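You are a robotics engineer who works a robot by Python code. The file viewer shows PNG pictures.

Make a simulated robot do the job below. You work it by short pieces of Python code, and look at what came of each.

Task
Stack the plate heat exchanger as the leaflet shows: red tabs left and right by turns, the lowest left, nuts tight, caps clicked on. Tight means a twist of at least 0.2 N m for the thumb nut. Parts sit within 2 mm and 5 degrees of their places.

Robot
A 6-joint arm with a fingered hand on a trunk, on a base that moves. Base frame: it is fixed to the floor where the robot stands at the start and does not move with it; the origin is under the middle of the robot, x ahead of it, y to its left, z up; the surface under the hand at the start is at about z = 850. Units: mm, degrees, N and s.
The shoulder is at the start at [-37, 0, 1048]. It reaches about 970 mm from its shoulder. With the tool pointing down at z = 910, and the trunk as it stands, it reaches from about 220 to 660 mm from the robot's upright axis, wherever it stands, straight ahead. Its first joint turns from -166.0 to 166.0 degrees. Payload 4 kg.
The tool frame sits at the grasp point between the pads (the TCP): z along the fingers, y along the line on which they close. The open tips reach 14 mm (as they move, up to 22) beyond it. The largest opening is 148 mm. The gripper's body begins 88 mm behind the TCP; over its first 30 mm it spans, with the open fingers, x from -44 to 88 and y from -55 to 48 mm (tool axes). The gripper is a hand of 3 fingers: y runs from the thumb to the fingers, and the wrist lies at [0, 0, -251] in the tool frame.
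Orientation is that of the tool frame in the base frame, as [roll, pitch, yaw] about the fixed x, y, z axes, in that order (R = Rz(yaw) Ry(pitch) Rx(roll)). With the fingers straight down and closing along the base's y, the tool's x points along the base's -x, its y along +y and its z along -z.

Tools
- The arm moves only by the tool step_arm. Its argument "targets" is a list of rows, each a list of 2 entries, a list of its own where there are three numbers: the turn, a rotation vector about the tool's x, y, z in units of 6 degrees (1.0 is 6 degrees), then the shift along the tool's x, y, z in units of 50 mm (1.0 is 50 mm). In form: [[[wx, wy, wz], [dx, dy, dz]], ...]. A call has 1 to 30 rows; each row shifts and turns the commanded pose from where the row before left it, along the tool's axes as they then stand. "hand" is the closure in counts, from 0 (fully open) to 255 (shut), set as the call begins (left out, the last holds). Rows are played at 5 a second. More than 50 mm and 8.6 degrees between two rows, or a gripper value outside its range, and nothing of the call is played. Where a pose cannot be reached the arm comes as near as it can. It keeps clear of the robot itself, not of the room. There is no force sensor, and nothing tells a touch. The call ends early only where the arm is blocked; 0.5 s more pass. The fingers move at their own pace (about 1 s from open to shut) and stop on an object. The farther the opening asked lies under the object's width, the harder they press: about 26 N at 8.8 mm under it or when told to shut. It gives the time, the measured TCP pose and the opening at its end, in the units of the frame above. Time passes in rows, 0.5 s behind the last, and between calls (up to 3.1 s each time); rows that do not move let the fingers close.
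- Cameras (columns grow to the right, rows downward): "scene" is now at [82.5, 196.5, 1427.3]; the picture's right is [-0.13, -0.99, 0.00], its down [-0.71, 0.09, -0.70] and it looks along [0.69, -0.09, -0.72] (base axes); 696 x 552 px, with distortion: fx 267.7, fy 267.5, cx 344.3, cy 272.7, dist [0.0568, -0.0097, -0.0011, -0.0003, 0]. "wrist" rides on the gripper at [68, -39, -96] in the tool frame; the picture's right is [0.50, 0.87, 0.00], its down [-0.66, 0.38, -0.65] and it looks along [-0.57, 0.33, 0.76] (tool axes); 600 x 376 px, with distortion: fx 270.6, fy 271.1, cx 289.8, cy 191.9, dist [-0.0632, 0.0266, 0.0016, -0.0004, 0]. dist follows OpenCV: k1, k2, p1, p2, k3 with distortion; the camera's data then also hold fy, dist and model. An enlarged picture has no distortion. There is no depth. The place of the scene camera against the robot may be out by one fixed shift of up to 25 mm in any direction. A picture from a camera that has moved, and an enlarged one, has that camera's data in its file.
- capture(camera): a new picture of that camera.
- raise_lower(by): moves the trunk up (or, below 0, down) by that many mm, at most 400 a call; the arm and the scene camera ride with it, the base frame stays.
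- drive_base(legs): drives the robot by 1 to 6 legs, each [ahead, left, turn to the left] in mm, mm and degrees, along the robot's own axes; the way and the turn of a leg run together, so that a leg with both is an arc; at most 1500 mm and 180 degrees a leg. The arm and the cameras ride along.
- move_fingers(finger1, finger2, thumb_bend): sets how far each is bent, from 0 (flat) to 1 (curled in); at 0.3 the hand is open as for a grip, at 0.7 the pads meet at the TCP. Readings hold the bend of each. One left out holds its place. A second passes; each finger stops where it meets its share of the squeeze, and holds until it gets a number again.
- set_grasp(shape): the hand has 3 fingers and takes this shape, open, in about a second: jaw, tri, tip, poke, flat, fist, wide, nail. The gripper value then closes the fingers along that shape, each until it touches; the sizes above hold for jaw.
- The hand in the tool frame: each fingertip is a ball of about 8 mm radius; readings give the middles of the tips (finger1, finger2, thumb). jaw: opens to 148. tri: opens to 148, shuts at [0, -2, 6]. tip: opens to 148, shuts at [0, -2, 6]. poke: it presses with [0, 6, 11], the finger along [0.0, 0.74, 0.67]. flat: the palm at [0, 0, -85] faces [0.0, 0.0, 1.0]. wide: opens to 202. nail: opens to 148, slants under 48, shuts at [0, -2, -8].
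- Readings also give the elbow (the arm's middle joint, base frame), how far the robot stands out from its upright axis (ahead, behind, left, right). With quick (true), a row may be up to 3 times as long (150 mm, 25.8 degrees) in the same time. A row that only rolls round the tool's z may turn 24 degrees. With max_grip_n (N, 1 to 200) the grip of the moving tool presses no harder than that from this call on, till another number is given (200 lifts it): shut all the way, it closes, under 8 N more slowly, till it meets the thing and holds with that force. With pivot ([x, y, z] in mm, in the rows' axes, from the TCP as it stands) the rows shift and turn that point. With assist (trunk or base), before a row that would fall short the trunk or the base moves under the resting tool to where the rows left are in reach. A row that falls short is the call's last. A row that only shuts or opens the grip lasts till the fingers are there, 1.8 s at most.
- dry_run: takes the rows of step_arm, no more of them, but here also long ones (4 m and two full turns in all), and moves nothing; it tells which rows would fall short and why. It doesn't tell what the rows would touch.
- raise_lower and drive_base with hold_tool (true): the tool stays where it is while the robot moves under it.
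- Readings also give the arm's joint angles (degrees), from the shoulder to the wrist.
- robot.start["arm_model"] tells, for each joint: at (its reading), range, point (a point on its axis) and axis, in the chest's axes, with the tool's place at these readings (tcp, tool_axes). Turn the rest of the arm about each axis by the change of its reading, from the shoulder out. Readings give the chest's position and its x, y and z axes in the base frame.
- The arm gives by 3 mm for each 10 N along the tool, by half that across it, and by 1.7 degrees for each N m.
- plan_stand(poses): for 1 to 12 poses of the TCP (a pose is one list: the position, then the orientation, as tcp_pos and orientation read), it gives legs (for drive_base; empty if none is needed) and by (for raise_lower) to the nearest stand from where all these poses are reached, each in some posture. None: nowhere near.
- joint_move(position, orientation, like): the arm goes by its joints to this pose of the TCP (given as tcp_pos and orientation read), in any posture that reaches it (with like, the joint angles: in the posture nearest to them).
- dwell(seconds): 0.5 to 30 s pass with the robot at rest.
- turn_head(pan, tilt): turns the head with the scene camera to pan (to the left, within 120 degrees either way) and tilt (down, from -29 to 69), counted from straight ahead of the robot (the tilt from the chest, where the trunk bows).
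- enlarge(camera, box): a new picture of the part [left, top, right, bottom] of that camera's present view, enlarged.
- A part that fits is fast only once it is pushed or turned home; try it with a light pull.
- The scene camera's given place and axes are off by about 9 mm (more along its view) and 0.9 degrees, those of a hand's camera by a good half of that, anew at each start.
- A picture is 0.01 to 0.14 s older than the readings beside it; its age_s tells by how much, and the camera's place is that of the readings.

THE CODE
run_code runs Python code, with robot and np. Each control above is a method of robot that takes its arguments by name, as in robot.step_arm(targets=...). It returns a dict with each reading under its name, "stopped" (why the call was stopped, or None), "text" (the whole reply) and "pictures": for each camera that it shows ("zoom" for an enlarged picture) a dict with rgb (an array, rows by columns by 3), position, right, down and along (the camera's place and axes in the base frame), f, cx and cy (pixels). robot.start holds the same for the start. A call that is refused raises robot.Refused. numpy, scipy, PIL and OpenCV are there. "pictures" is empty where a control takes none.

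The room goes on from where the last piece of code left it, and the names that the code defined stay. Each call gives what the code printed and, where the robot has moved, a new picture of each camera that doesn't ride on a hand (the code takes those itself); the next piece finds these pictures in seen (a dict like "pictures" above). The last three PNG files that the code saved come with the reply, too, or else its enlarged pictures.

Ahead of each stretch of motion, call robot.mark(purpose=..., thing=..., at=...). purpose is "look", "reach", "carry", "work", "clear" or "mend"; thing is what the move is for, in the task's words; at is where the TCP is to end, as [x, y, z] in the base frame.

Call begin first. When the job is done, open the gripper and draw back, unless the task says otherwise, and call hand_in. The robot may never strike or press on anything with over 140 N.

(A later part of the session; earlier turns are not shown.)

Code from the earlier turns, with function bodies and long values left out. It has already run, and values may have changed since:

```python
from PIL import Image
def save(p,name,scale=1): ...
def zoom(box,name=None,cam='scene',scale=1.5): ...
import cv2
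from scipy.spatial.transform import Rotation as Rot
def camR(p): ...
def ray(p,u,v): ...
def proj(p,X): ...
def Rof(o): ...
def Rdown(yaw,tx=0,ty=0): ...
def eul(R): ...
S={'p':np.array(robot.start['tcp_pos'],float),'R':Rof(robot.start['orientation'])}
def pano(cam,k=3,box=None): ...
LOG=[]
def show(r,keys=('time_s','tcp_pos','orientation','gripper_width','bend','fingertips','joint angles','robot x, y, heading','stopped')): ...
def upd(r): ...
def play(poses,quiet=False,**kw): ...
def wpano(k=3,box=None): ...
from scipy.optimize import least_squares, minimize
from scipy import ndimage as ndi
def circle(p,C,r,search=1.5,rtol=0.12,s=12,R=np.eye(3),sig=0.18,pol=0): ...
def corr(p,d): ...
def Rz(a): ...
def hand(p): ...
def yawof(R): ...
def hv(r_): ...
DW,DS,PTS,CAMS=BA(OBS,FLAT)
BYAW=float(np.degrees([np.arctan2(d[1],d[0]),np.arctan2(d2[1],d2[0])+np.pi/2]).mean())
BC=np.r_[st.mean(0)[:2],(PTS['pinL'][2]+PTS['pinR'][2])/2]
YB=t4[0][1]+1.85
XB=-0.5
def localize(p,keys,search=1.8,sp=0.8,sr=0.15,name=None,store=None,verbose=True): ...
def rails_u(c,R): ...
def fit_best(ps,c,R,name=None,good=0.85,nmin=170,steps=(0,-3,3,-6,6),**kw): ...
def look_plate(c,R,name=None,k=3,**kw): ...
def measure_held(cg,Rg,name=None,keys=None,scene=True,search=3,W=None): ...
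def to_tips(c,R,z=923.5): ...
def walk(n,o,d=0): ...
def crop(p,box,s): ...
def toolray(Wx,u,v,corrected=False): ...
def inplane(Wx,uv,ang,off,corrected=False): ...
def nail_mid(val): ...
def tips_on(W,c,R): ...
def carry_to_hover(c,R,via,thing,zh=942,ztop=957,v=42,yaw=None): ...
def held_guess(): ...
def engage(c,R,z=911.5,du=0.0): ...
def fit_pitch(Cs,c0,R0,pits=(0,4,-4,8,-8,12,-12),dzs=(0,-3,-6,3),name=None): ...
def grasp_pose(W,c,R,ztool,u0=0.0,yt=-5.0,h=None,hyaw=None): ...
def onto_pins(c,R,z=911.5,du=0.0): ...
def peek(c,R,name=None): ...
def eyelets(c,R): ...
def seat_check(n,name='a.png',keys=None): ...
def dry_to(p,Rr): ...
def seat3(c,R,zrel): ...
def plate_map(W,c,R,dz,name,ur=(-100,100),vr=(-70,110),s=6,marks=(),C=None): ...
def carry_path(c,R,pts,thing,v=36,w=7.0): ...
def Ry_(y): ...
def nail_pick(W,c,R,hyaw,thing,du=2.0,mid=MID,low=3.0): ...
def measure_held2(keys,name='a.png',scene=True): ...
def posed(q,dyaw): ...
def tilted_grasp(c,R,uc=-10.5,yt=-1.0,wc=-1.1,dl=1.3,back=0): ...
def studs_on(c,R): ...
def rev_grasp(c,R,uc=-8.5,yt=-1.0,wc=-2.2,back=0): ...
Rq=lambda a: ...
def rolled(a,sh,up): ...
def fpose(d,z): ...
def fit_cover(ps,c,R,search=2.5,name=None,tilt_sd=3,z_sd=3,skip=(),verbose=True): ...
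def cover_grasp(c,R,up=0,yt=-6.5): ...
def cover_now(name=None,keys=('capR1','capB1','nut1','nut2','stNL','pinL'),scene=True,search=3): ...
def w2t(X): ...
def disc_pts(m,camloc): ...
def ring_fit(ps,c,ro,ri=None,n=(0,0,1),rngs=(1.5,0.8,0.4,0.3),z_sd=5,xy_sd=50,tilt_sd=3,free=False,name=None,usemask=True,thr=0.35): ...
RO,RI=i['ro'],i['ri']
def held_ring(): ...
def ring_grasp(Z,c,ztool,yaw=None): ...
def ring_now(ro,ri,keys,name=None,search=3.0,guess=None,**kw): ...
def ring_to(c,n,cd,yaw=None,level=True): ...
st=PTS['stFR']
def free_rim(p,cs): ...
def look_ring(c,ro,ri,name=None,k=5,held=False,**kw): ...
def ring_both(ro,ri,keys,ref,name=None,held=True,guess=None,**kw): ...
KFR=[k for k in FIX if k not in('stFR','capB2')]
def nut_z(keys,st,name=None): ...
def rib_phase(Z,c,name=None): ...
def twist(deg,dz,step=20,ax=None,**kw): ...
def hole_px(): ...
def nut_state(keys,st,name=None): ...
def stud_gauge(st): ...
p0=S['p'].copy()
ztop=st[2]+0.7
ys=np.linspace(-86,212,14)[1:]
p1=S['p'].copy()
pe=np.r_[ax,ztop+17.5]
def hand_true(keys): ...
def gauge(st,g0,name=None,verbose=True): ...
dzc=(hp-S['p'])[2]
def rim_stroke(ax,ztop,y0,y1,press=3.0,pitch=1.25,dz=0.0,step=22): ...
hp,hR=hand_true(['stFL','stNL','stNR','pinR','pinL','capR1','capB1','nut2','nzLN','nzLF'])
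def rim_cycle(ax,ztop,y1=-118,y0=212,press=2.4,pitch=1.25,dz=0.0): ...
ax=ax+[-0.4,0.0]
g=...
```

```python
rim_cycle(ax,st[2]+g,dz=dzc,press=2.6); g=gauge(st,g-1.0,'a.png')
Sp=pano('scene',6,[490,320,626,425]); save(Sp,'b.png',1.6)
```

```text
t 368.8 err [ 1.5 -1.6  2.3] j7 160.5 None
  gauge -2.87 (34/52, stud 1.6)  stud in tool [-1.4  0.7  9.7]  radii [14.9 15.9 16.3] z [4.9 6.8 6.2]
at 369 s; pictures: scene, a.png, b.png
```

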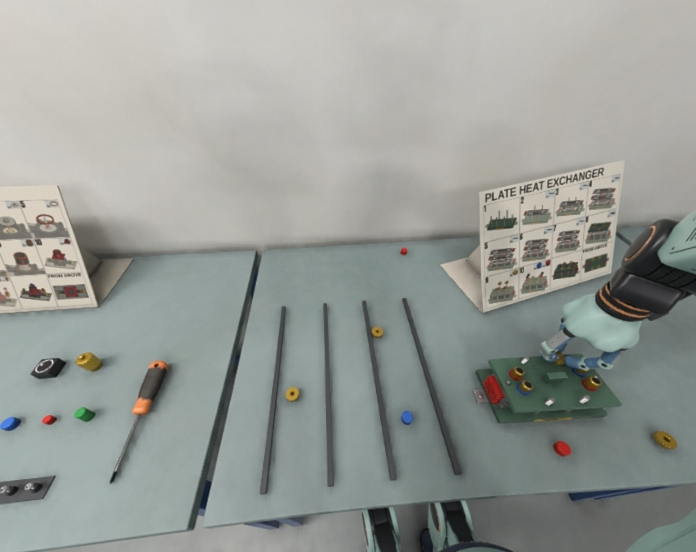

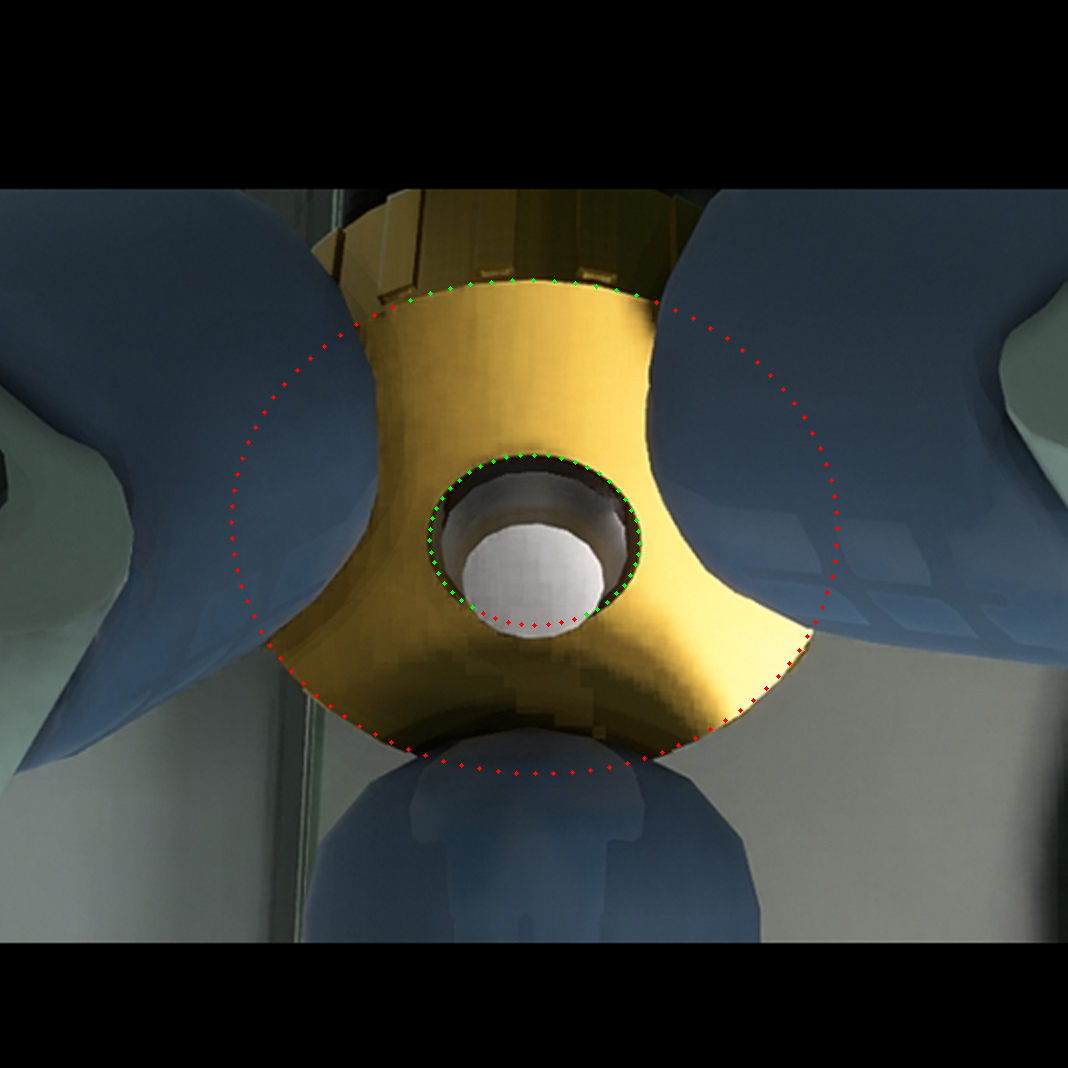

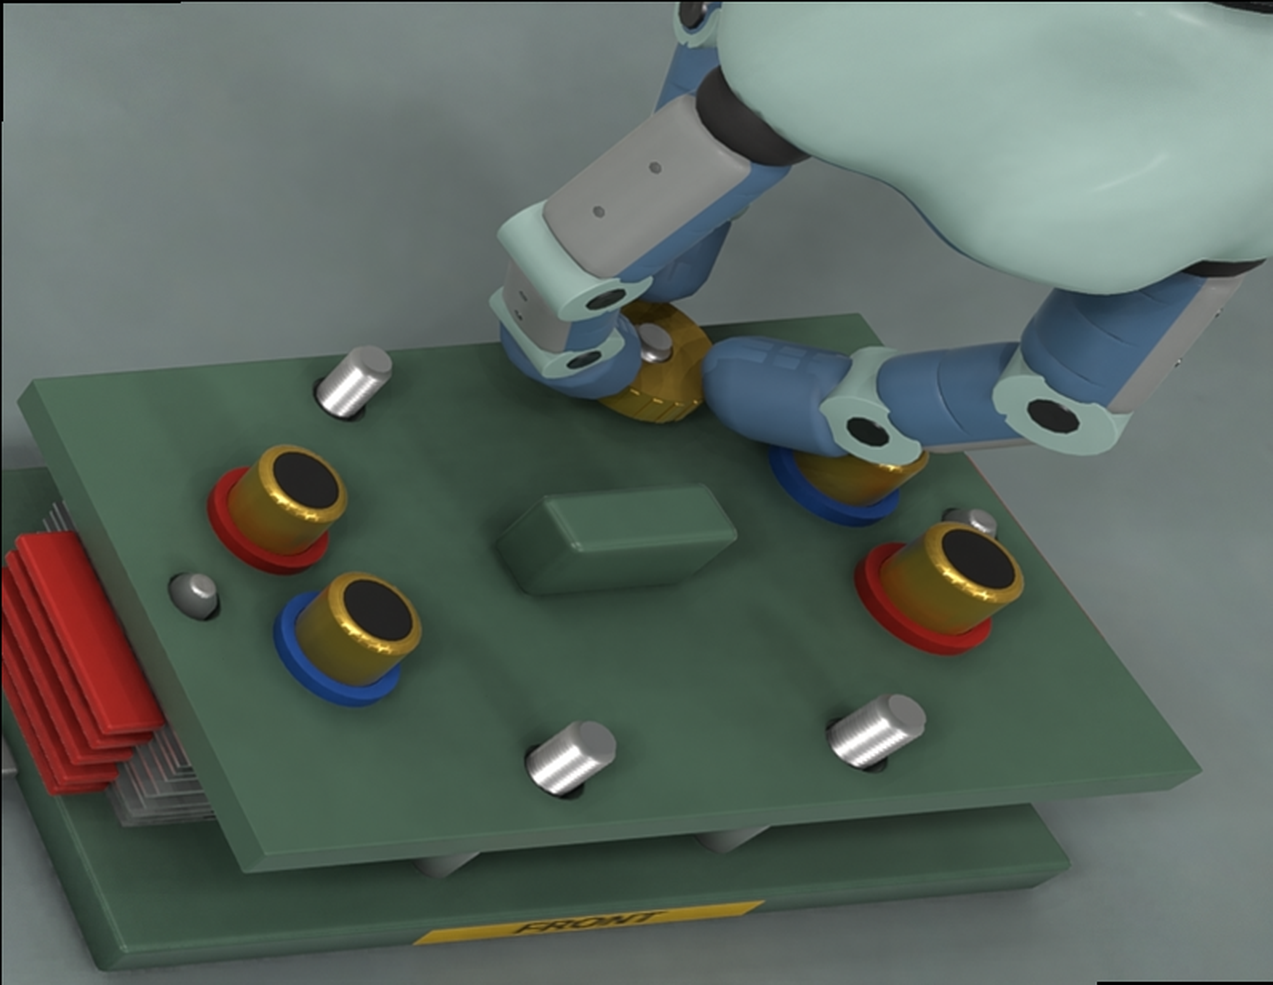

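```python
def ribs(st,g):
    """rib angle in the base frame (mod 18) and a strip of the nut's side, from the last gauge picture"""
    Z=S['Z']; C=corr(Z,DW); c=S['nutc']; a0=np.degrees(np.arctan2(*(C['position']-c)[1::-1]))
    a=np.arange(-27,27,0.125); zz=np.linspace(-7.2,-1.0,32); A,Zz=np.meshgrid(np.radians(a0+a),zz)
    X=c+np.stack([13.25*np.cos(A),13.25*np.sin(A),Zz],-1); uv=proj(C,X).astype(np.float32)
    im=cv2.remap(Z['rgb'],uv[...,0],uv[...,1],cv2.INTER_CUBIC); gr=np.abs(np.gradient(ndi.gaussian_filter1d(np.log(im[...,:2].astype(float).mean(-1)+10).mean(0),2)))
    gr=np.sqrt(gr); ph=np.arange(0,18,0.1); sc=[np.interp(np.r_[[p+k*18+s*3.1 for k in(-2,-1,0,1) for s in(-1,1)]],a,gr,left=np.nan,right=np.nan) for p in ph]
    sc=np.array([np.nanmean(x) for x in sc]); p=ph[sc.argmax()]
    return p,(a0+p)%18,im
def gauge(st,g0,name=None,verbose=True):
    p0=robot.capture(camera='wrist')['pictures']['wrist']; uv=proj(corr(p0,DW),st+[0,0,g0-2]); w,h=120,376/5
    Z=zoom([uv[0]-w/2,uv[1]-h/2,uv[0]+w/2,uv[1]+h/2],cam='wrist'); C=corr(Z,DW); S['Z']=Z; hp,hR=hand(Z)
    uv,Y,rr,v1,s1=circle(C,st,2.97,search=4.5,rtol=0.0,pol=-1); uv,Y,rr,v1,s1=circle(C,Y,2.97,search=0.5,rtol=0.0,pol=-1)
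    best=None; keep=lambda p,cs:abs((np.degrees(np.arctan2((cs@hR)[:,1],(cs@hR)[:,0]))+210)%360-180)<22
    for g in np.arange(g0-2.0,g0+1.6,0.25):
        cc_,nn,i=ring_fit([C],Y+[0,0,g],RO,RI,rngs=(0.35,),z_sd=0.5,xy_sd=0.05,tilt_sd=0.05,keep=keep)
        if best is None or i['inl']>best[2]['inl']: best=(cc_,nn,i)
    cc_,nn,i=ring_fit([C],np.r_[Y[:2],best[0][2]],RO,RI,rngs=(0.3,0.2),z_sd=1,xy_sd=0.01,tilt_sd=0.05,name=name,keep=keep)
    g=cc_[2]-Y[2]; S['nutc']=cc_; S['sit']=hR.T@(Y-hp)-[XB,YB,0]; p,pb,im=ribs(st,g); S['rib']=(p,pb,im)
    if verbose: print('  gauge %.2f (%d/%d, stud %.1f) stud in tool %s yaw cmd %.1f cam %.2f ribs in hand %.1f in room %.1f tips %s'%(g,i['inl'],i['n'],s1,S['sit'].round(1),yawof(S['R']),yawof(hR),p,pb,S['tips'].round(1).tolist()))
    return g
p0=S['p'].copy(); zt=st[2]+g+13.8-dzc
ps=[(np.r_[ax,zt+2.8],Rdown(-118))]+[(np.r_[ax,zt+3.5],Rdown(y)) for y in np.linspace(-118,-14,6)[1:]]
play(ps,quick=True,quiet=True)
zg=st[2]+g+3.0-dzc
play([(np.r_[ax,zt+2],Rdown(-14)),(np.r_[ax,zt],Rdown(-14)),(np.r_[ax,zg+4],Rdown(-14)),(np.r_[ax,zg],Rdown(-14))],hand=hv(23.5)); S['yaw']=-14
g=gauge(st,g,'a.png'); strips=[S['rib'][2]]
Sp=pano('scene',6,[520,330,626,405]); save(Sp,'b.png',1.6)
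```

```text
time_s: 371.5 | tcp_pos: [442.3, 87.0, 929.0] | orientation: [-180.0, -0.2, -14.3] | gripper_width: 31.3 | bend: [0.62, 0.62, 0.61] | fingertips: [[19.6, 11.2, 6.5], [-20.8, 11.3, 5.3], [0.5, -23.1, 6.2]] | joint angles: [40.7, 5.8, 0.0, 122.4, 9.8, 44.1, 56.8] | robot x, y, heading: [170.1, 329.8, -0.1] | stopped: None
   err [ 1.4   0.7  -0.11] [-0.   0.2  0.3]
  gauge -2.70 (34/47, stud 1.2) stud in tool [ 0.7  1.3 -0.8] yaw cmd -14.0 cam -14.25 ribs in hand 12.7 in room 9.1 tips [[19.6, 11.2, 6.5], [-20.8, 11.3, 5.3], [0.5, -23.1, 6.2]]
at 372 s; pictures: scene, a.png, b.png
```

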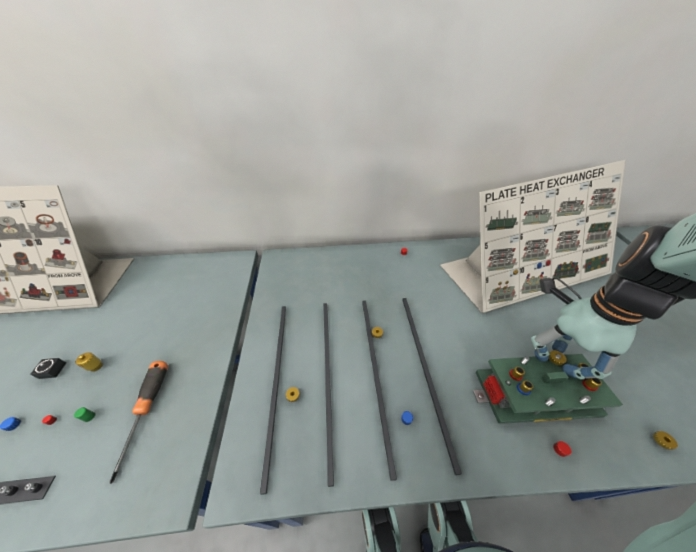

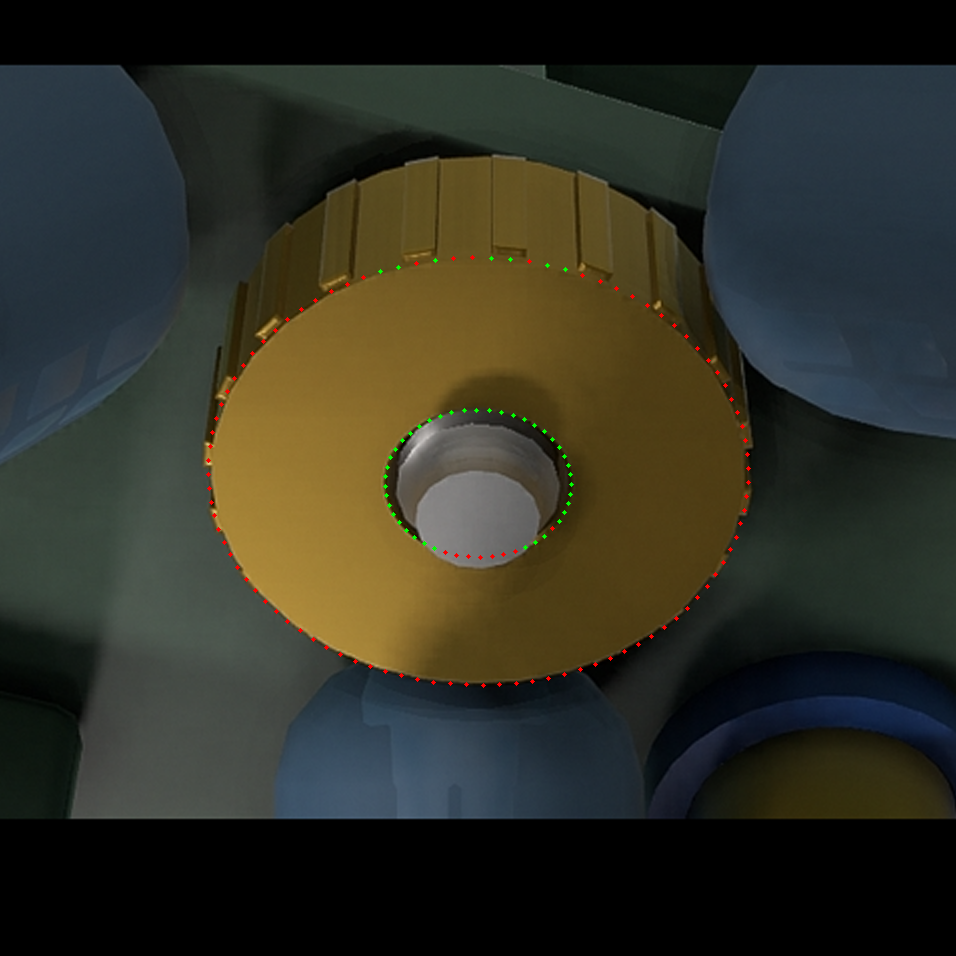

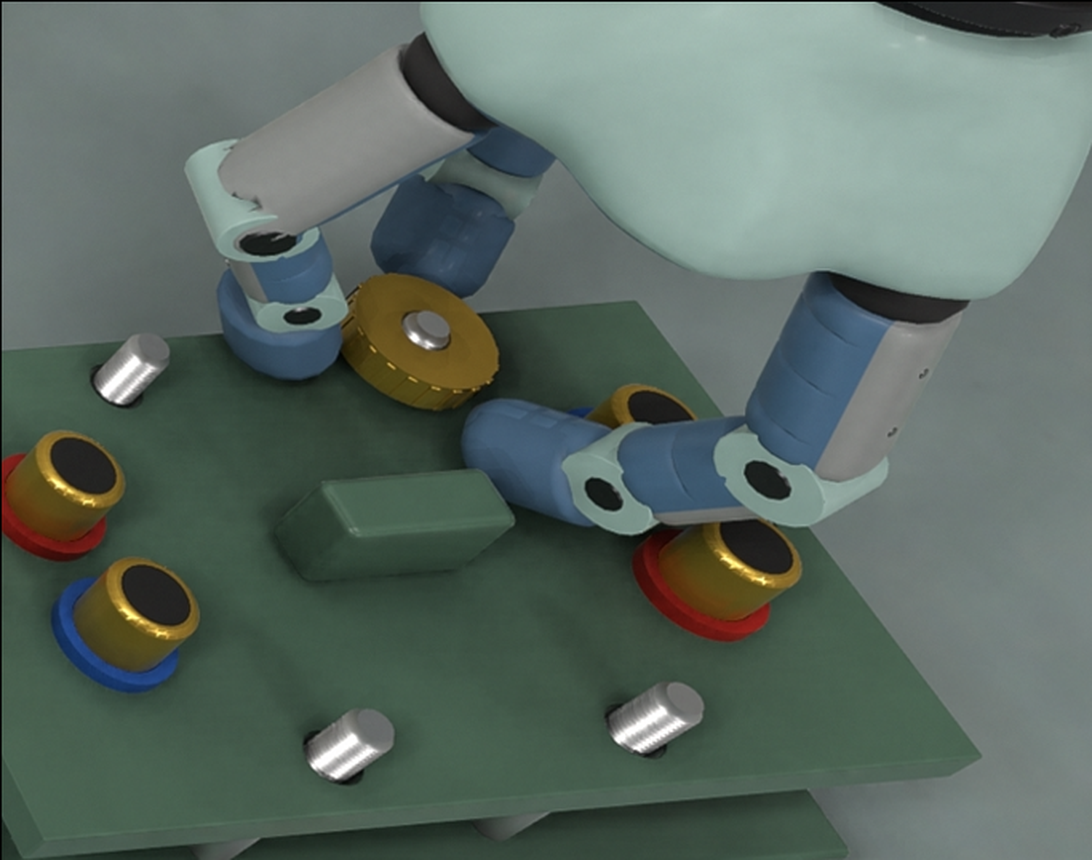

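```python
def cam_yaw(W1,W2):
    """turn (deg, about the upright) and shift of the hand between two wrist pictures, from the still surroundings"""
    g1,g2=[cv2.createCLAHE(3.0,(8,8)).apply(cv2.cvtColor(w['rgb'],cv2.COLOR_RGB2GRAY)) for w in(W1,W2)]
    return g1,g2
ax=ax+(S['R']@np.r_[S['sit'][:2],0])[:2]*0.8; zg=S['p'][2]+0.5
play([(np.r_[ax,zg],Rdown(-14))]*2,hand=255,max_grip_n=200,quiet=True)
g=gauge(st,g); strips=[S['rib'][2]]; Zs=[S['Z']]
for y in(-24,-34,-44):
    play([(np.r_[ax,zg],Rdown(y+5)),(np.r_[ax,zg],Rdown(y))],quiet=True); print('err',(S['mp']-S['p']).round(1),'yaw read',round(yawof(S['mR']),2)); g=gauge(st,g); strips.append(S['rib'][2]); Zs.append(S['Z'])
S['yaw']=-44
Image.fromarray(np.vstack([np.hstack([Zs[0]['rgb'],Zs[1]['rgb']]),np.hstack([Zs[2]['rgb'],Zs[3]['rgb']])])).save('a.png')
Image.fromarray(np.vstack(strips)).resize((864,400)).save('b.png')
WA=wpano(3); save(WA,'c.png')
```

```text
gauge -2.80 (27/48, stud 1.2) stud in tool [-0.2  0.8  0.2] yaw cmd -14.0 cam -14.29 ribs in hand 13.1 in room 8.9 tips [[17.3, 10.3, 5.6], [-15.5, 9.4, 6.4], [0.4, -19.2, 5.2]]
err [ 1.7 -1.   0.2] yaw read -24.1
  gauge -2.89 (30/51, stud 0.8) stud in tool [-1.   1.1 -0.9] yaw cmd -24.0 cam -23.94 ribs in hand 3.0 in room 7.1 tips [[15.7, 5.7, 5.0], [-14.0, 9.9, 5.3], [0.0, -17.3, 5.3]]
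err [ 1.7 -1.2  0.3] yaw read -34.0
  gauge -2.70 (41/51, stud 0.9) stud in tool [-0.5  0.6 -1.7] yaw cmd -34.0 cam -34.05 ribs in hand 2.3 in room 14.1 tips [[14.8, 6.9, 5.7], [-14.4, 9.1, 4.5], [0.0, -17.3, 5.3]]
err [ 1.4  0.4 -1.3] yaw read -44.1
  gauge -2.72 (40/51, stud 1.2) stud in tool [-0.8  0.4 -1.8] yaw cmd -44.0 cam -44.00 ribs in hand 0.6 in room 2.2 tips [[15.4, 8.0, 5.3], [-14.4, 9.1, 4.5], [0.0, -17.3, 5.3]]
at 375 s; pictures: scene, a.png, b.png, c.png
```

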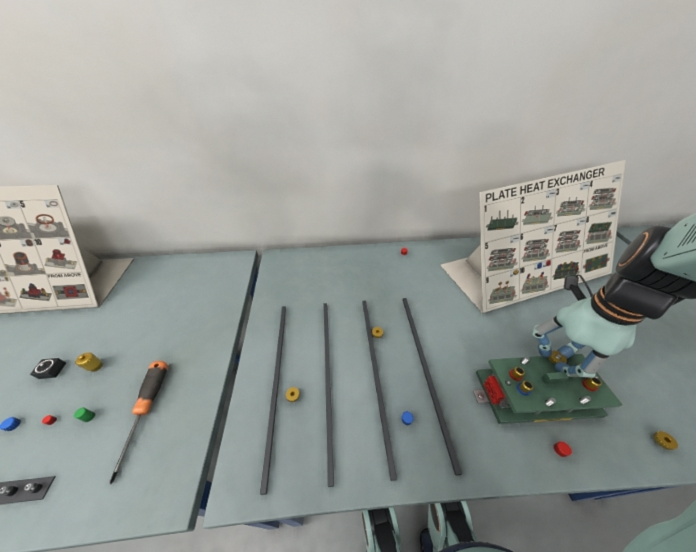

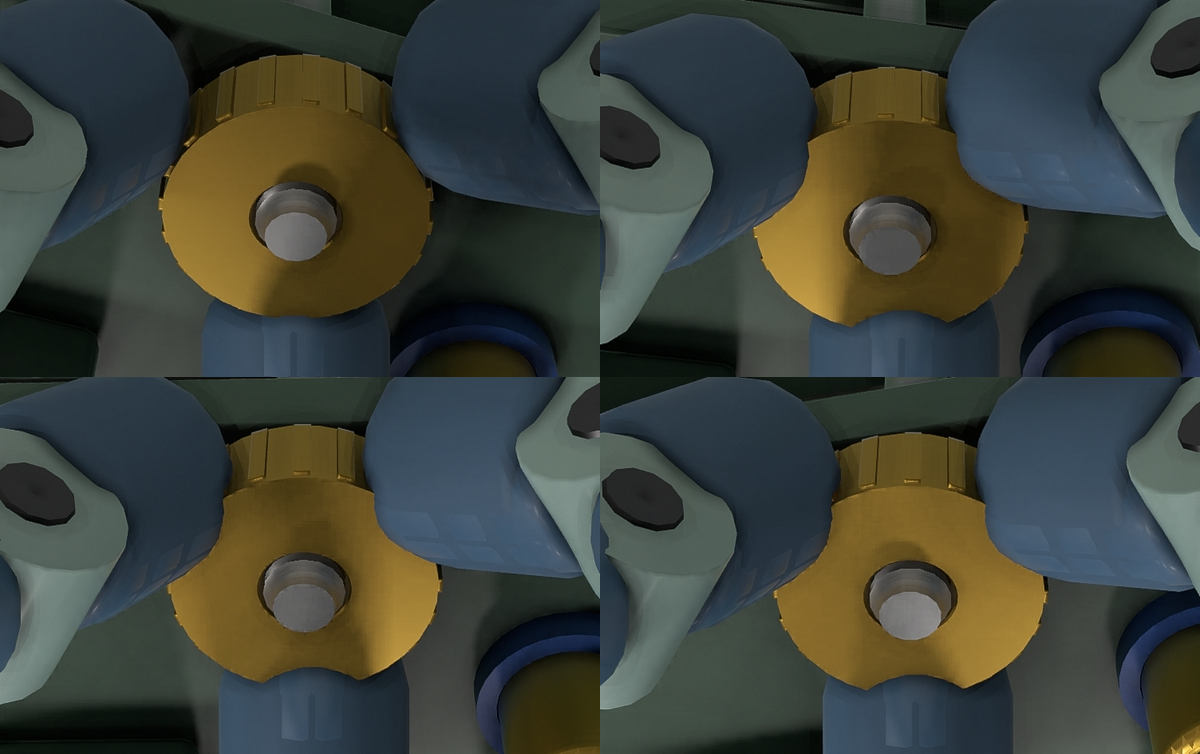

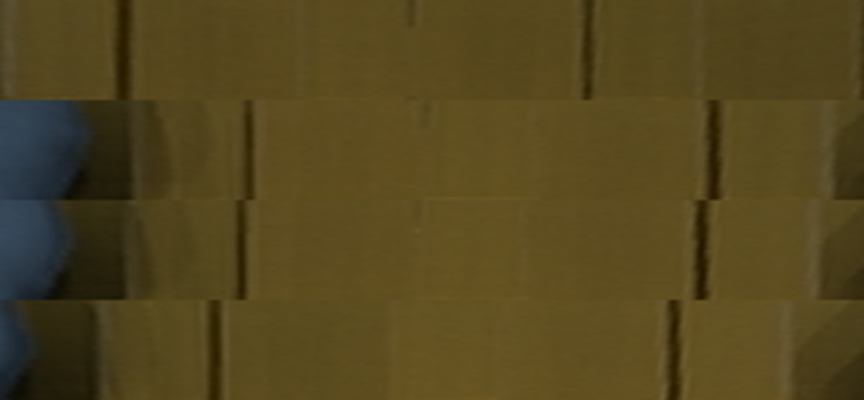

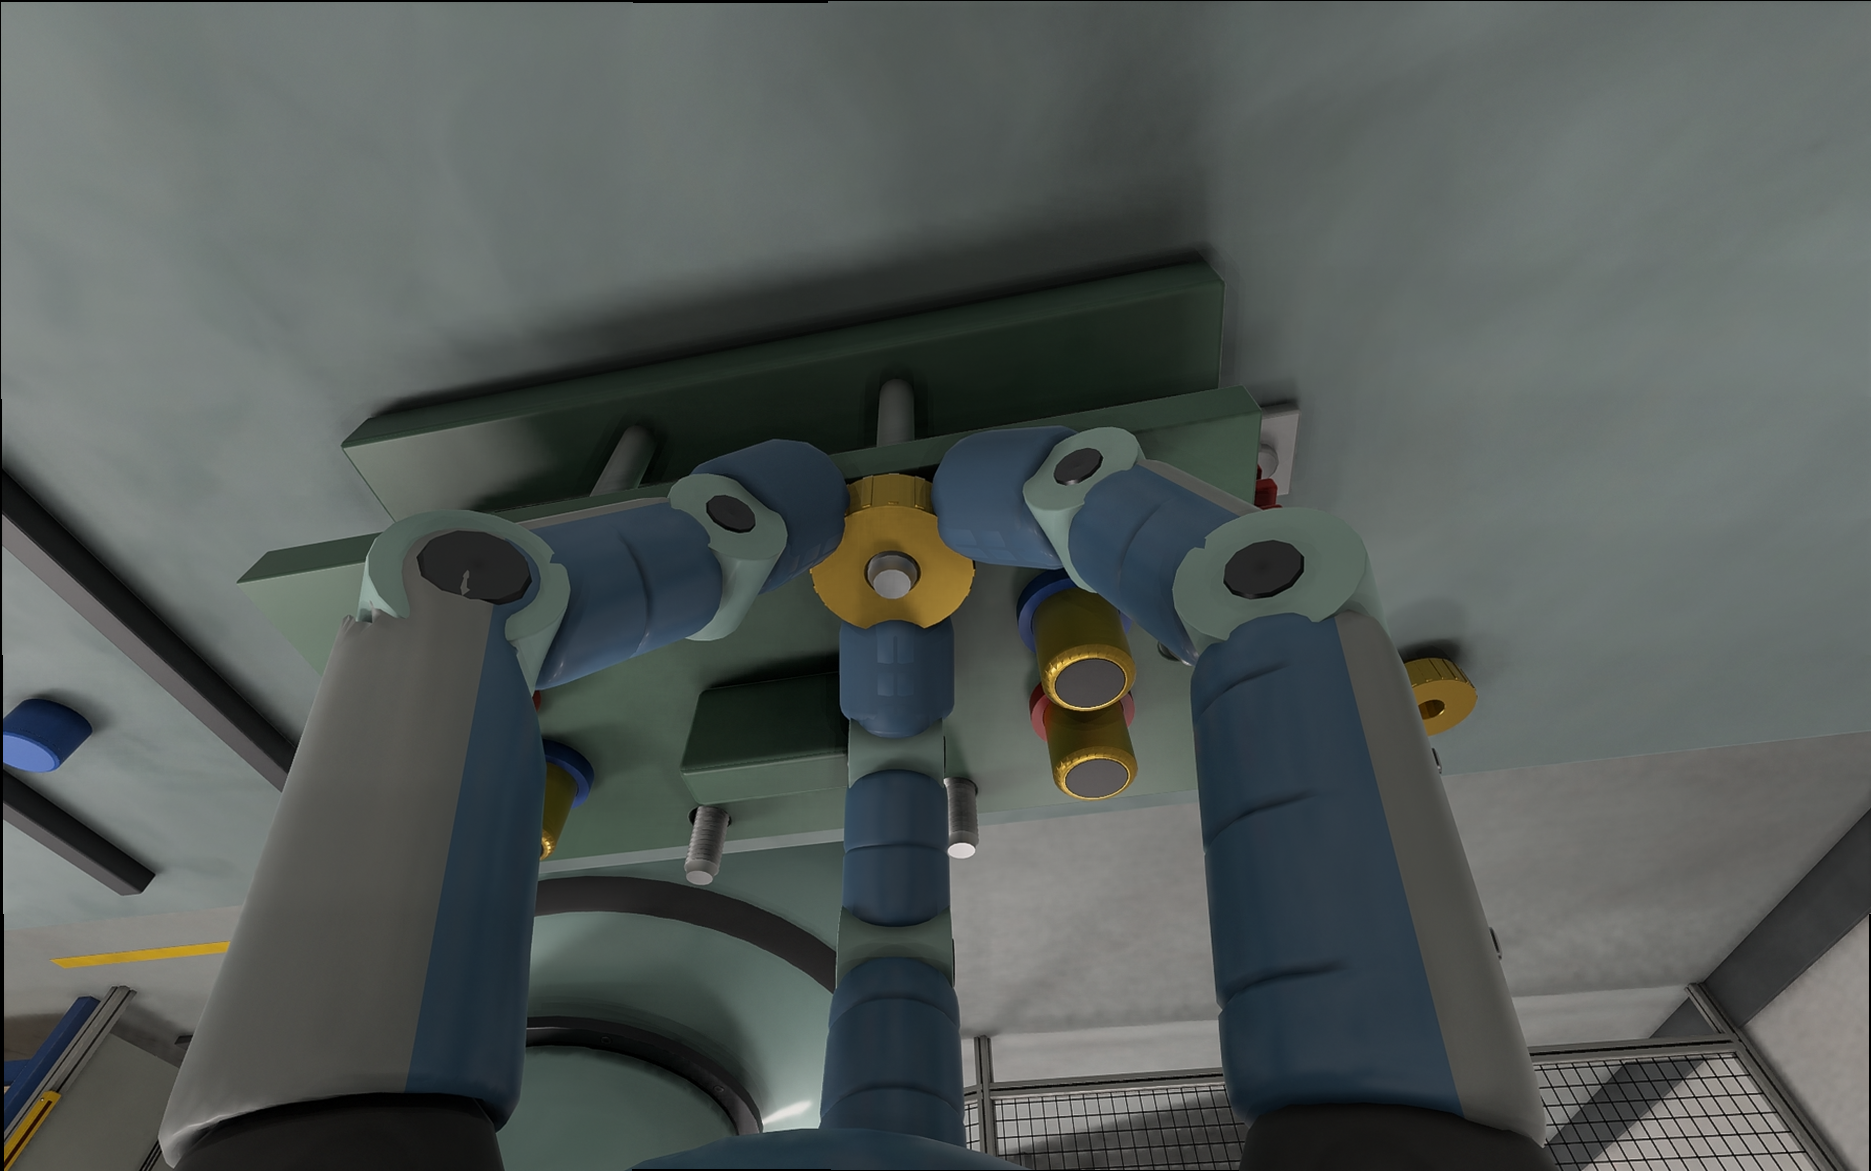

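```python
def cam_motion(W1,W2,name=None):
    """motion of the hand between two wrist pictures (tool-fixed fingers masked): turn in base axes (deg), shift (mm)"""
    C1,C2=corr(W1,DW),corr(W2,DW); cl=cv2.createCLAHE(3.0,(8,8)); g1,g2=[cl.apply(cv2.GaussianBlur(cv2.cvtColor(w['rgb'],cv2.COLOR_RGB2GRAY),(0,0),1.0)) for w in(W1,W2)]
    m=np.full(g1.shape,255,np.uint8); m[:12]=m[-12:]=0; m[:,:12]=m[:,-12:]=0
    for poly in([(120,1171),(330,590),(380,490),(680,410),(1100,400),(1400,490),(1600,1171),(1190,1171),(1150,690),(1000,600),(980,1171),(800,1171),(820,640),(560,720),(555,1171)],[(600,1110),(1180,1110),(1180,1171),(600,1171)]): cv2.fillPoly(m,[np.array(poly)],0)
    p=cv2.goodFeaturesToTrack(g1,500,0.03,12,mask=m,blockSize=7); q,ok,er=cv2.calcOpticalFlowPyrLK(g1,g2,p,None,winSize=(25,25),maxLevel=3); b,ok2,_=cv2.calcOpticalFlowPyrLK(g2,g1,q,None,winSize=(25,25),maxLevel=3)
    k=(ok[:,0]>0)&(np.linalg.norm(b-p,axis=2)[:,0]<0.15); p,q=p[k,0],q[k,0]
    o=C1['position']; X=[]
    for u,v in p:
        _,d=ray(C1,u,v); s=3000.
        if d[2]<-0.05:
            P=o+d*(920-o[2])/d[2]; L=(P-BC)@Rz(BYAW); T=o+d*(852-o[2])/d[2]
            s=(920-o[2])/d[2] if abs(L[0])<95 and abs(L[1])<52 else (852-o[2])/d[2] if 262<T[0]<930 else 400. if np.linalg.norm(np.cross(np.r_[d[:2],0]/np.linalg.norm(d[:2]),np.r_[[150,330]-o[:2],0]))<170 and d[:2]@([150,330]-o[:2])>0 else min(3000,-o[2]/d[2])
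        X.append(o+d*s)
    X=np.array(X); hp=hand(W1)[0]
    def res(x):
        D=Rot.from_rotvec(x[:3],degrees=True).as_matrix(); c=dict(C1,cx=W2['cx'],cy=W2['cy'],position=hp+D@(o-hp)+x[3:],right=D@C1['right'],down=D@C1['down'],along=D@C1['along']); return (proj(c,X)-q).ravel()
    s=least_squares(res,np.zeros(6),loss='cauchy',f_scale=0.3); r=np.abs(res(s.x))
    print('  hand turned',s.x[:3].round(3),'shifted',s.x[3:].round(2),'n',len(X),'median res',np.median(r).round(2)); return s.x
play([(S['p'],S['R'])]*2,hand=hv(22),quiet=True)
g=gauge(st,g); WB=wpano(3); x=cam_motion(WA,WB); save(WB,'a.png')
```

```text
gauge -2.80 (38/51, stud 1.2) stud in tool [ 0.1 -0.3 -1.3] yaw cmd -44.0 cam -44.15 ribs in hand 17.7 in room 1.1 tips [[18.6, 8.9, 4.6], [-16.9, 9.9, 5.3], [0.2, -20.4, 5.7]]
  hand turned [-0.    0.01 -0.64] shifted [-0.88 -0.07  1.08] n 155 median res 0.11
at 377 s; pictures: scene, a.png
```

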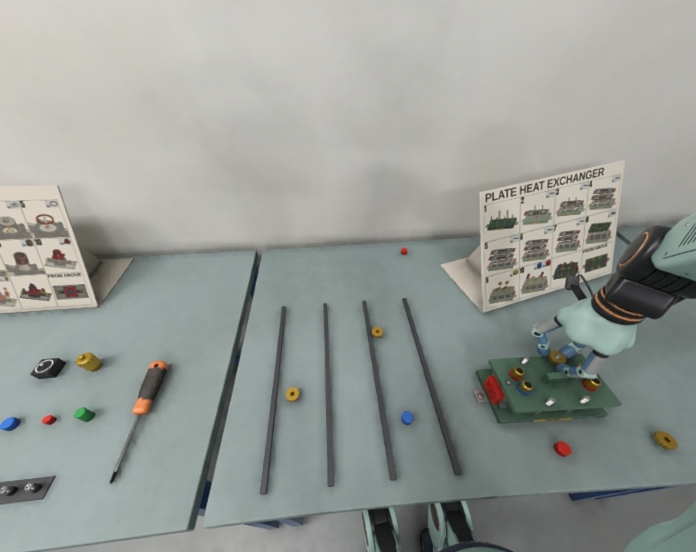

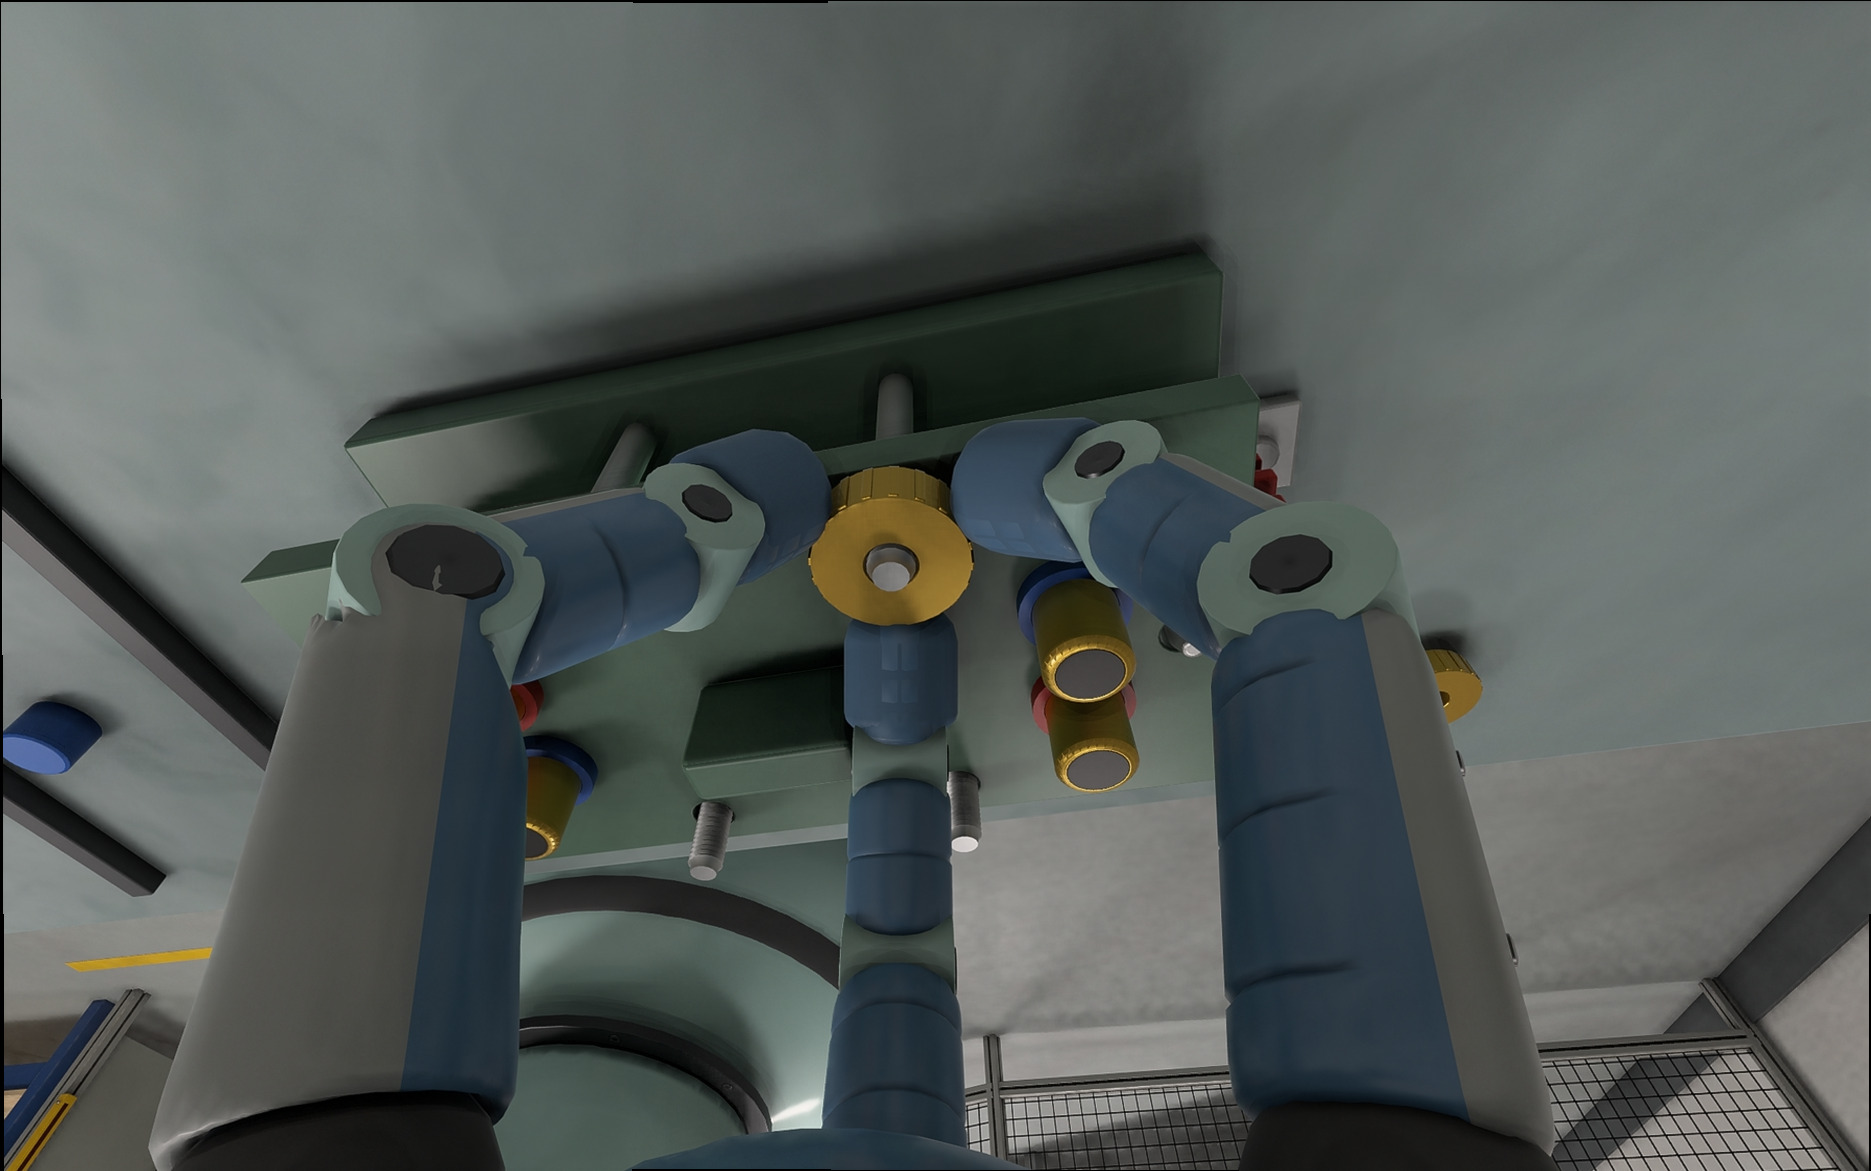

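```python
W=wpano(3); save(W,'w_now.png',0.6)
print(S['tips'],S['r'].keys())
```

```text
[[ 18.6   8.9   4.6]
 [-16.9   9.9   5.3]
 [  0.2 -20.4   5.7]] dict_keys(['stopped', 'text', 'time_s', 'tcp_pos', 'orientation', 'gripper_width', 'shape', 'bend', 'fingertips', 'joint angles', 'elbow', "joints allow a turn about the tool's z of", 'trunk travel left (down, up)', 'robot x, y, heading', 'stands out', 'chest position', 'chest axes', 'head pan, tilt', 'pictures'])
at 377 s; pictures: w_now.png
```

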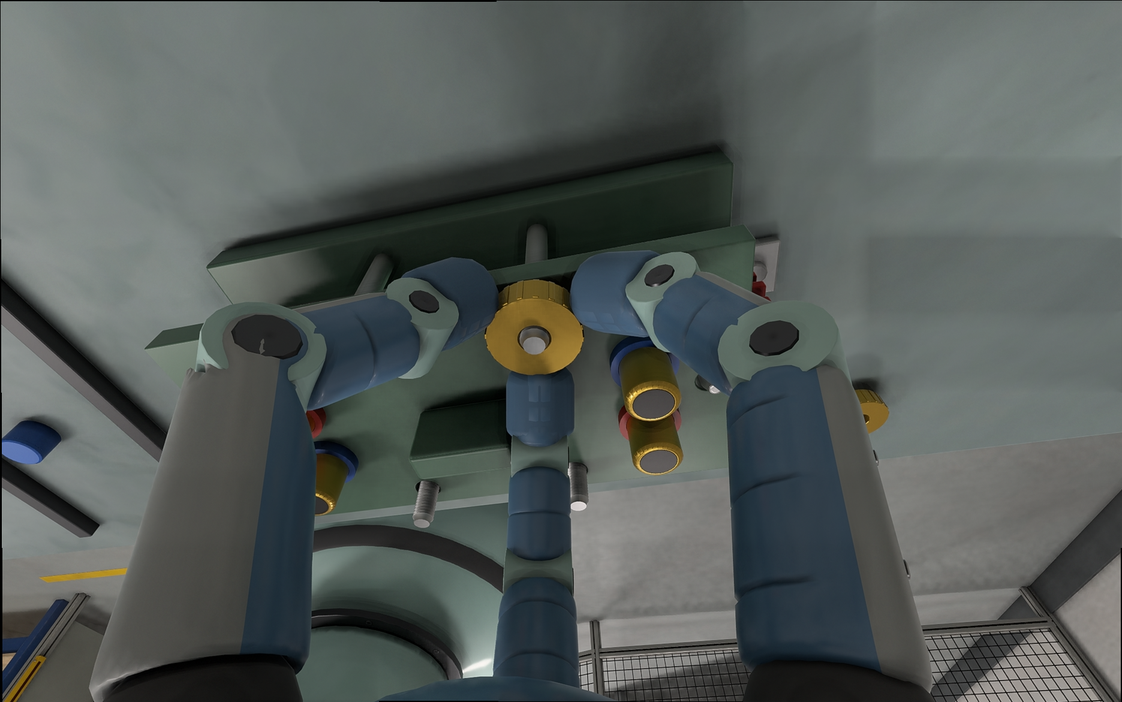

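```python
for L in LOG[-12:]:
    print(L['time_s'],'cmd',L['cp'].round(1),round(yawof(L['cR']),2),'read',L['tcp_pos'],round(yawof(Rof(L['orientation'])),2),L['joint angles'],np.linalg.norm(np.array(L['fingertips'])[:,:2],axis=1).round(1))
print(S['r']['text'])
g=gauge(st,g,'gz.png'); 
```

```text
346.1 cmd [442.3  85.  947.7] -148.0 read [443.5, 84.3, 947.7] -148.1 [41.1, 4.1, 0.0, 120.8, 9.3, 47.3, -168.9] [15.  16.  16.3]
349.9 cmd [441.3  86.3 939. ] -118.0 read [443.9, 85.4, 943.3] -117.9 [40.7, 4.5, 0.0, 121.1, 8.9, 46.5, 161.3] [16.1 16.1 16.3]
356.2 cmd [440.9  86.3 938.9] -118.0 read [442.5, 84.0, 939.8] -118.0 [40.8, 4.5, 0.0, 121.8, 9.3, 45.7, 161.1] [14.9 15.7 16.3]
362.5 cmd [440.9  86.3 938. ] -118.0 read [442.3, 85.9, 939.3] -117.7 [40.9, 4.7, 0.0, 121.8, 9.5, 45.6, 160.5] [16.4 16.3 16.3]
368.8 cmd [440.9  86.3 936.7] -118.0 read [442.4, 84.7, 939.0] -118.0 [41.0, 5.0, 0.0, 121.6, 9.5, 45.8, 160.5] [14.9 15.9 16.3]
370.5 cmd [440.9  86.3 943.4] -14.0 read [442.6, 85.8, 944.0] -13.9 [41.0, 4.3, 0.0, 121.6, 9.4, 46.4, 56.9] [15.7 15.9 16.3]
371.5 cmd [440.9  86.3 929.1] -14.0 read [442.3, 87.0, 929.0] -14.3 [40.7, 5.8, 0.0, 122.4, 9.8, 44.1, 56.8] [22.6 23.7 23.1]
372.4 cmd [441.2  85.2 929.6] -14.0 read [441.0, 84.4, 929.9] -14.3 [40.8, 5.8, 0.0, 122.3, 9.8, 44.2, 56.7] [20.1 18.1 19.2]
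373.7 cmd [441.2  85.2 929.6] -24.0 read [442.9, 84.2, 929.8] -24.1 [40.7, 5.9, 0.0, 122.3, 9.7, 44.1, 66.7] [16.7 17.1 17.3]
374.5 cmd [441.2  85.2 929.6] -34.0 read [442.9, 84.0, 929.9] -34.0 [40.7, 5.9, 0.0, 122.3, 9.6, 44.1, 76.7] [16.3 17.  17.3]
375.3 cmd [441.2  85.2 929.6] -44.0 read [442.6, 85.6, 928.3] -44.1 [40.8, 6.0, 0.0, 122.2, 9.6, 44.1, 86.7] [17.4 17.  17.3]
376.7 cmd [441.2  85.2 929.6] -44.0 read [441.9, 84.3, 928.2] -44.2 [40.8, 5.9, 0.0, 122.2, 9.6, 44.3, 86.8] [20.6 19.6 20.4]
time_s: 376.7
tcp_pos: [441.9, 84.3, 928.2]
orientation: [180.0, -0.2, -44.2]
gripper_width: 28.0
shape: jaw
bend: [0.64, 0.64, 0.62]
fingertips: [[18.6, 8.9, 4.6], [-16.9, 9.9, 5.3], [0.2, -20.4, 5.7]]
joint angles: [40.8, 5.9, 0.0, 122.2, 9.6, 44.3, 86.8]
elbow: [254.9, 278.1, 1398.8]
joints allow a turn about the tool's z of: [80.0, -260.0]
trunk travel left (down, up): [-199.0, 117.0]
robot x, y, heading: [170.1, 329.8, -0.1]
stands out: [379.0, 309.0, 344.0, 306.0]
chest position: [102.3, 328.2, 1053.8]
chest axes: [[0.9838, -0.0029, -0.1792], [0.003, 1.0, 0.0001], [0.1792, -0.0007, 0.9838]]
head pan, tilt: [-7.3, 45.7]
  gauge -2.79 (38/51, stud 1.1) stud in tool [ 0.1 -0.3 -1.3] yaw cmd -44.0 cam -44.15 ribs in hand 17.7 in room 1.1 tips [[18.6, 8.9, 4.6], [-16.9, 9.9, 5.3], [0.2, -20.4, 5.7]]
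at 377 s; pictures: gz.png
```

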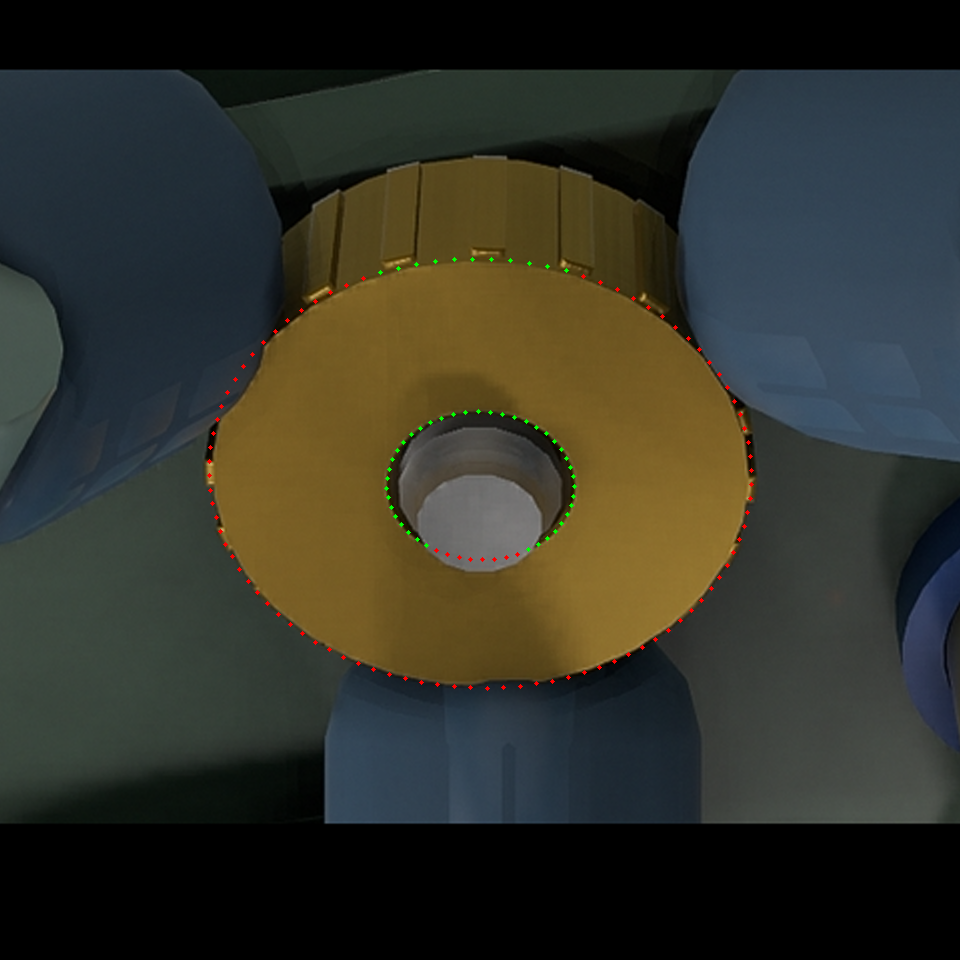

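```python
W_free=wpano(3)
robot.mark(purpose='work',thing='first thumb nut',at=[*map(float,ax),float(zg)])
P=np.r_[ax,zg]
play([(P,Rdown(y)) for y in(-29,-14)],quick=True,quiet=True); 
r=robot.step_arm(targets=[[[0,0,0],[0,0,0]]]*3,hand=255,max_grip_n=200); upd(r); show(r)
g=gauge(st,g); 
play([(P,Rdown(y)) for y in(-21.5,-29,-36.5,-44)]); S['yaw']=-44
g=gauge(st,g,'gz.png'); WA=wpano(3); cam_motion(W_free,WA)
```

```text
time_s: 380.1 | tcp_pos: [441.5, 85.3, 928.3] | orientation: [179.9, -0.2, -14.3] | gripper_width: 24.5 | bend: [0.66, 0.66, 0.63] | fingertips: [[13.9, 8.5, 3.9], [-12.6, 9.3, 4.1], [-0.1, -17.1, 3.9]] | joint angles: [40.8, 5.9, 0.0, 122.4, 9.7, 44.1, 56.9] | robot x, y, heading: [170.1, 329.8, -0.1] | stopped: None
  gauge -2.86 (30/46, stud 1.2) stud in tool [-0.  -0.1 -1.4] yaw cmd -14.0 cam -14.38 ribs in hand 6.2 in room 1.4 tips [[13.9, 8.5, 3.9], [-12.6, 9.3, 4.1], [-0.1, -17.1, 3.9]]
time_s: 381.2 | tcp_pos: [441.0, 85.8, 928.3] | orientation: [179.9, 0.0, -44.2] | gripper_width: 24.4 | bend: [0.66, 0.67, 0.63] | fingertips: [[15.3, 8.4, 3.3], [-11.4, 10.4, 4.8], [-0.2, -18.7, 3.6]] | joint angles: [40.8, 6.0, 0.0, 122.2, 9.5, 44.4, 86.7] | robot x, y, heading: [170.1, 329.8, -0.1] | stopped: None
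   err [-0.18  0.61 -1.31] [-0.1 -0.   0.2]
  gauge -2.91 (36/51, stud 1.1) stud in tool [ 1.  -0.6 -2.2] yaw cmd -44.0 cam -44.02 ribs in hand 11.8 in room 13.2 tips [[15.3, 8.4, 3.3], [-11.4, 10.4, 4.8], [-0.2, -18.7, 3.6]]
  hand turned [0.17 0.19 0.46] shifted [-1.04  0.47 -1.16] n 169 median res 0.09
at 381 s; pictures: scene, gz.png
```

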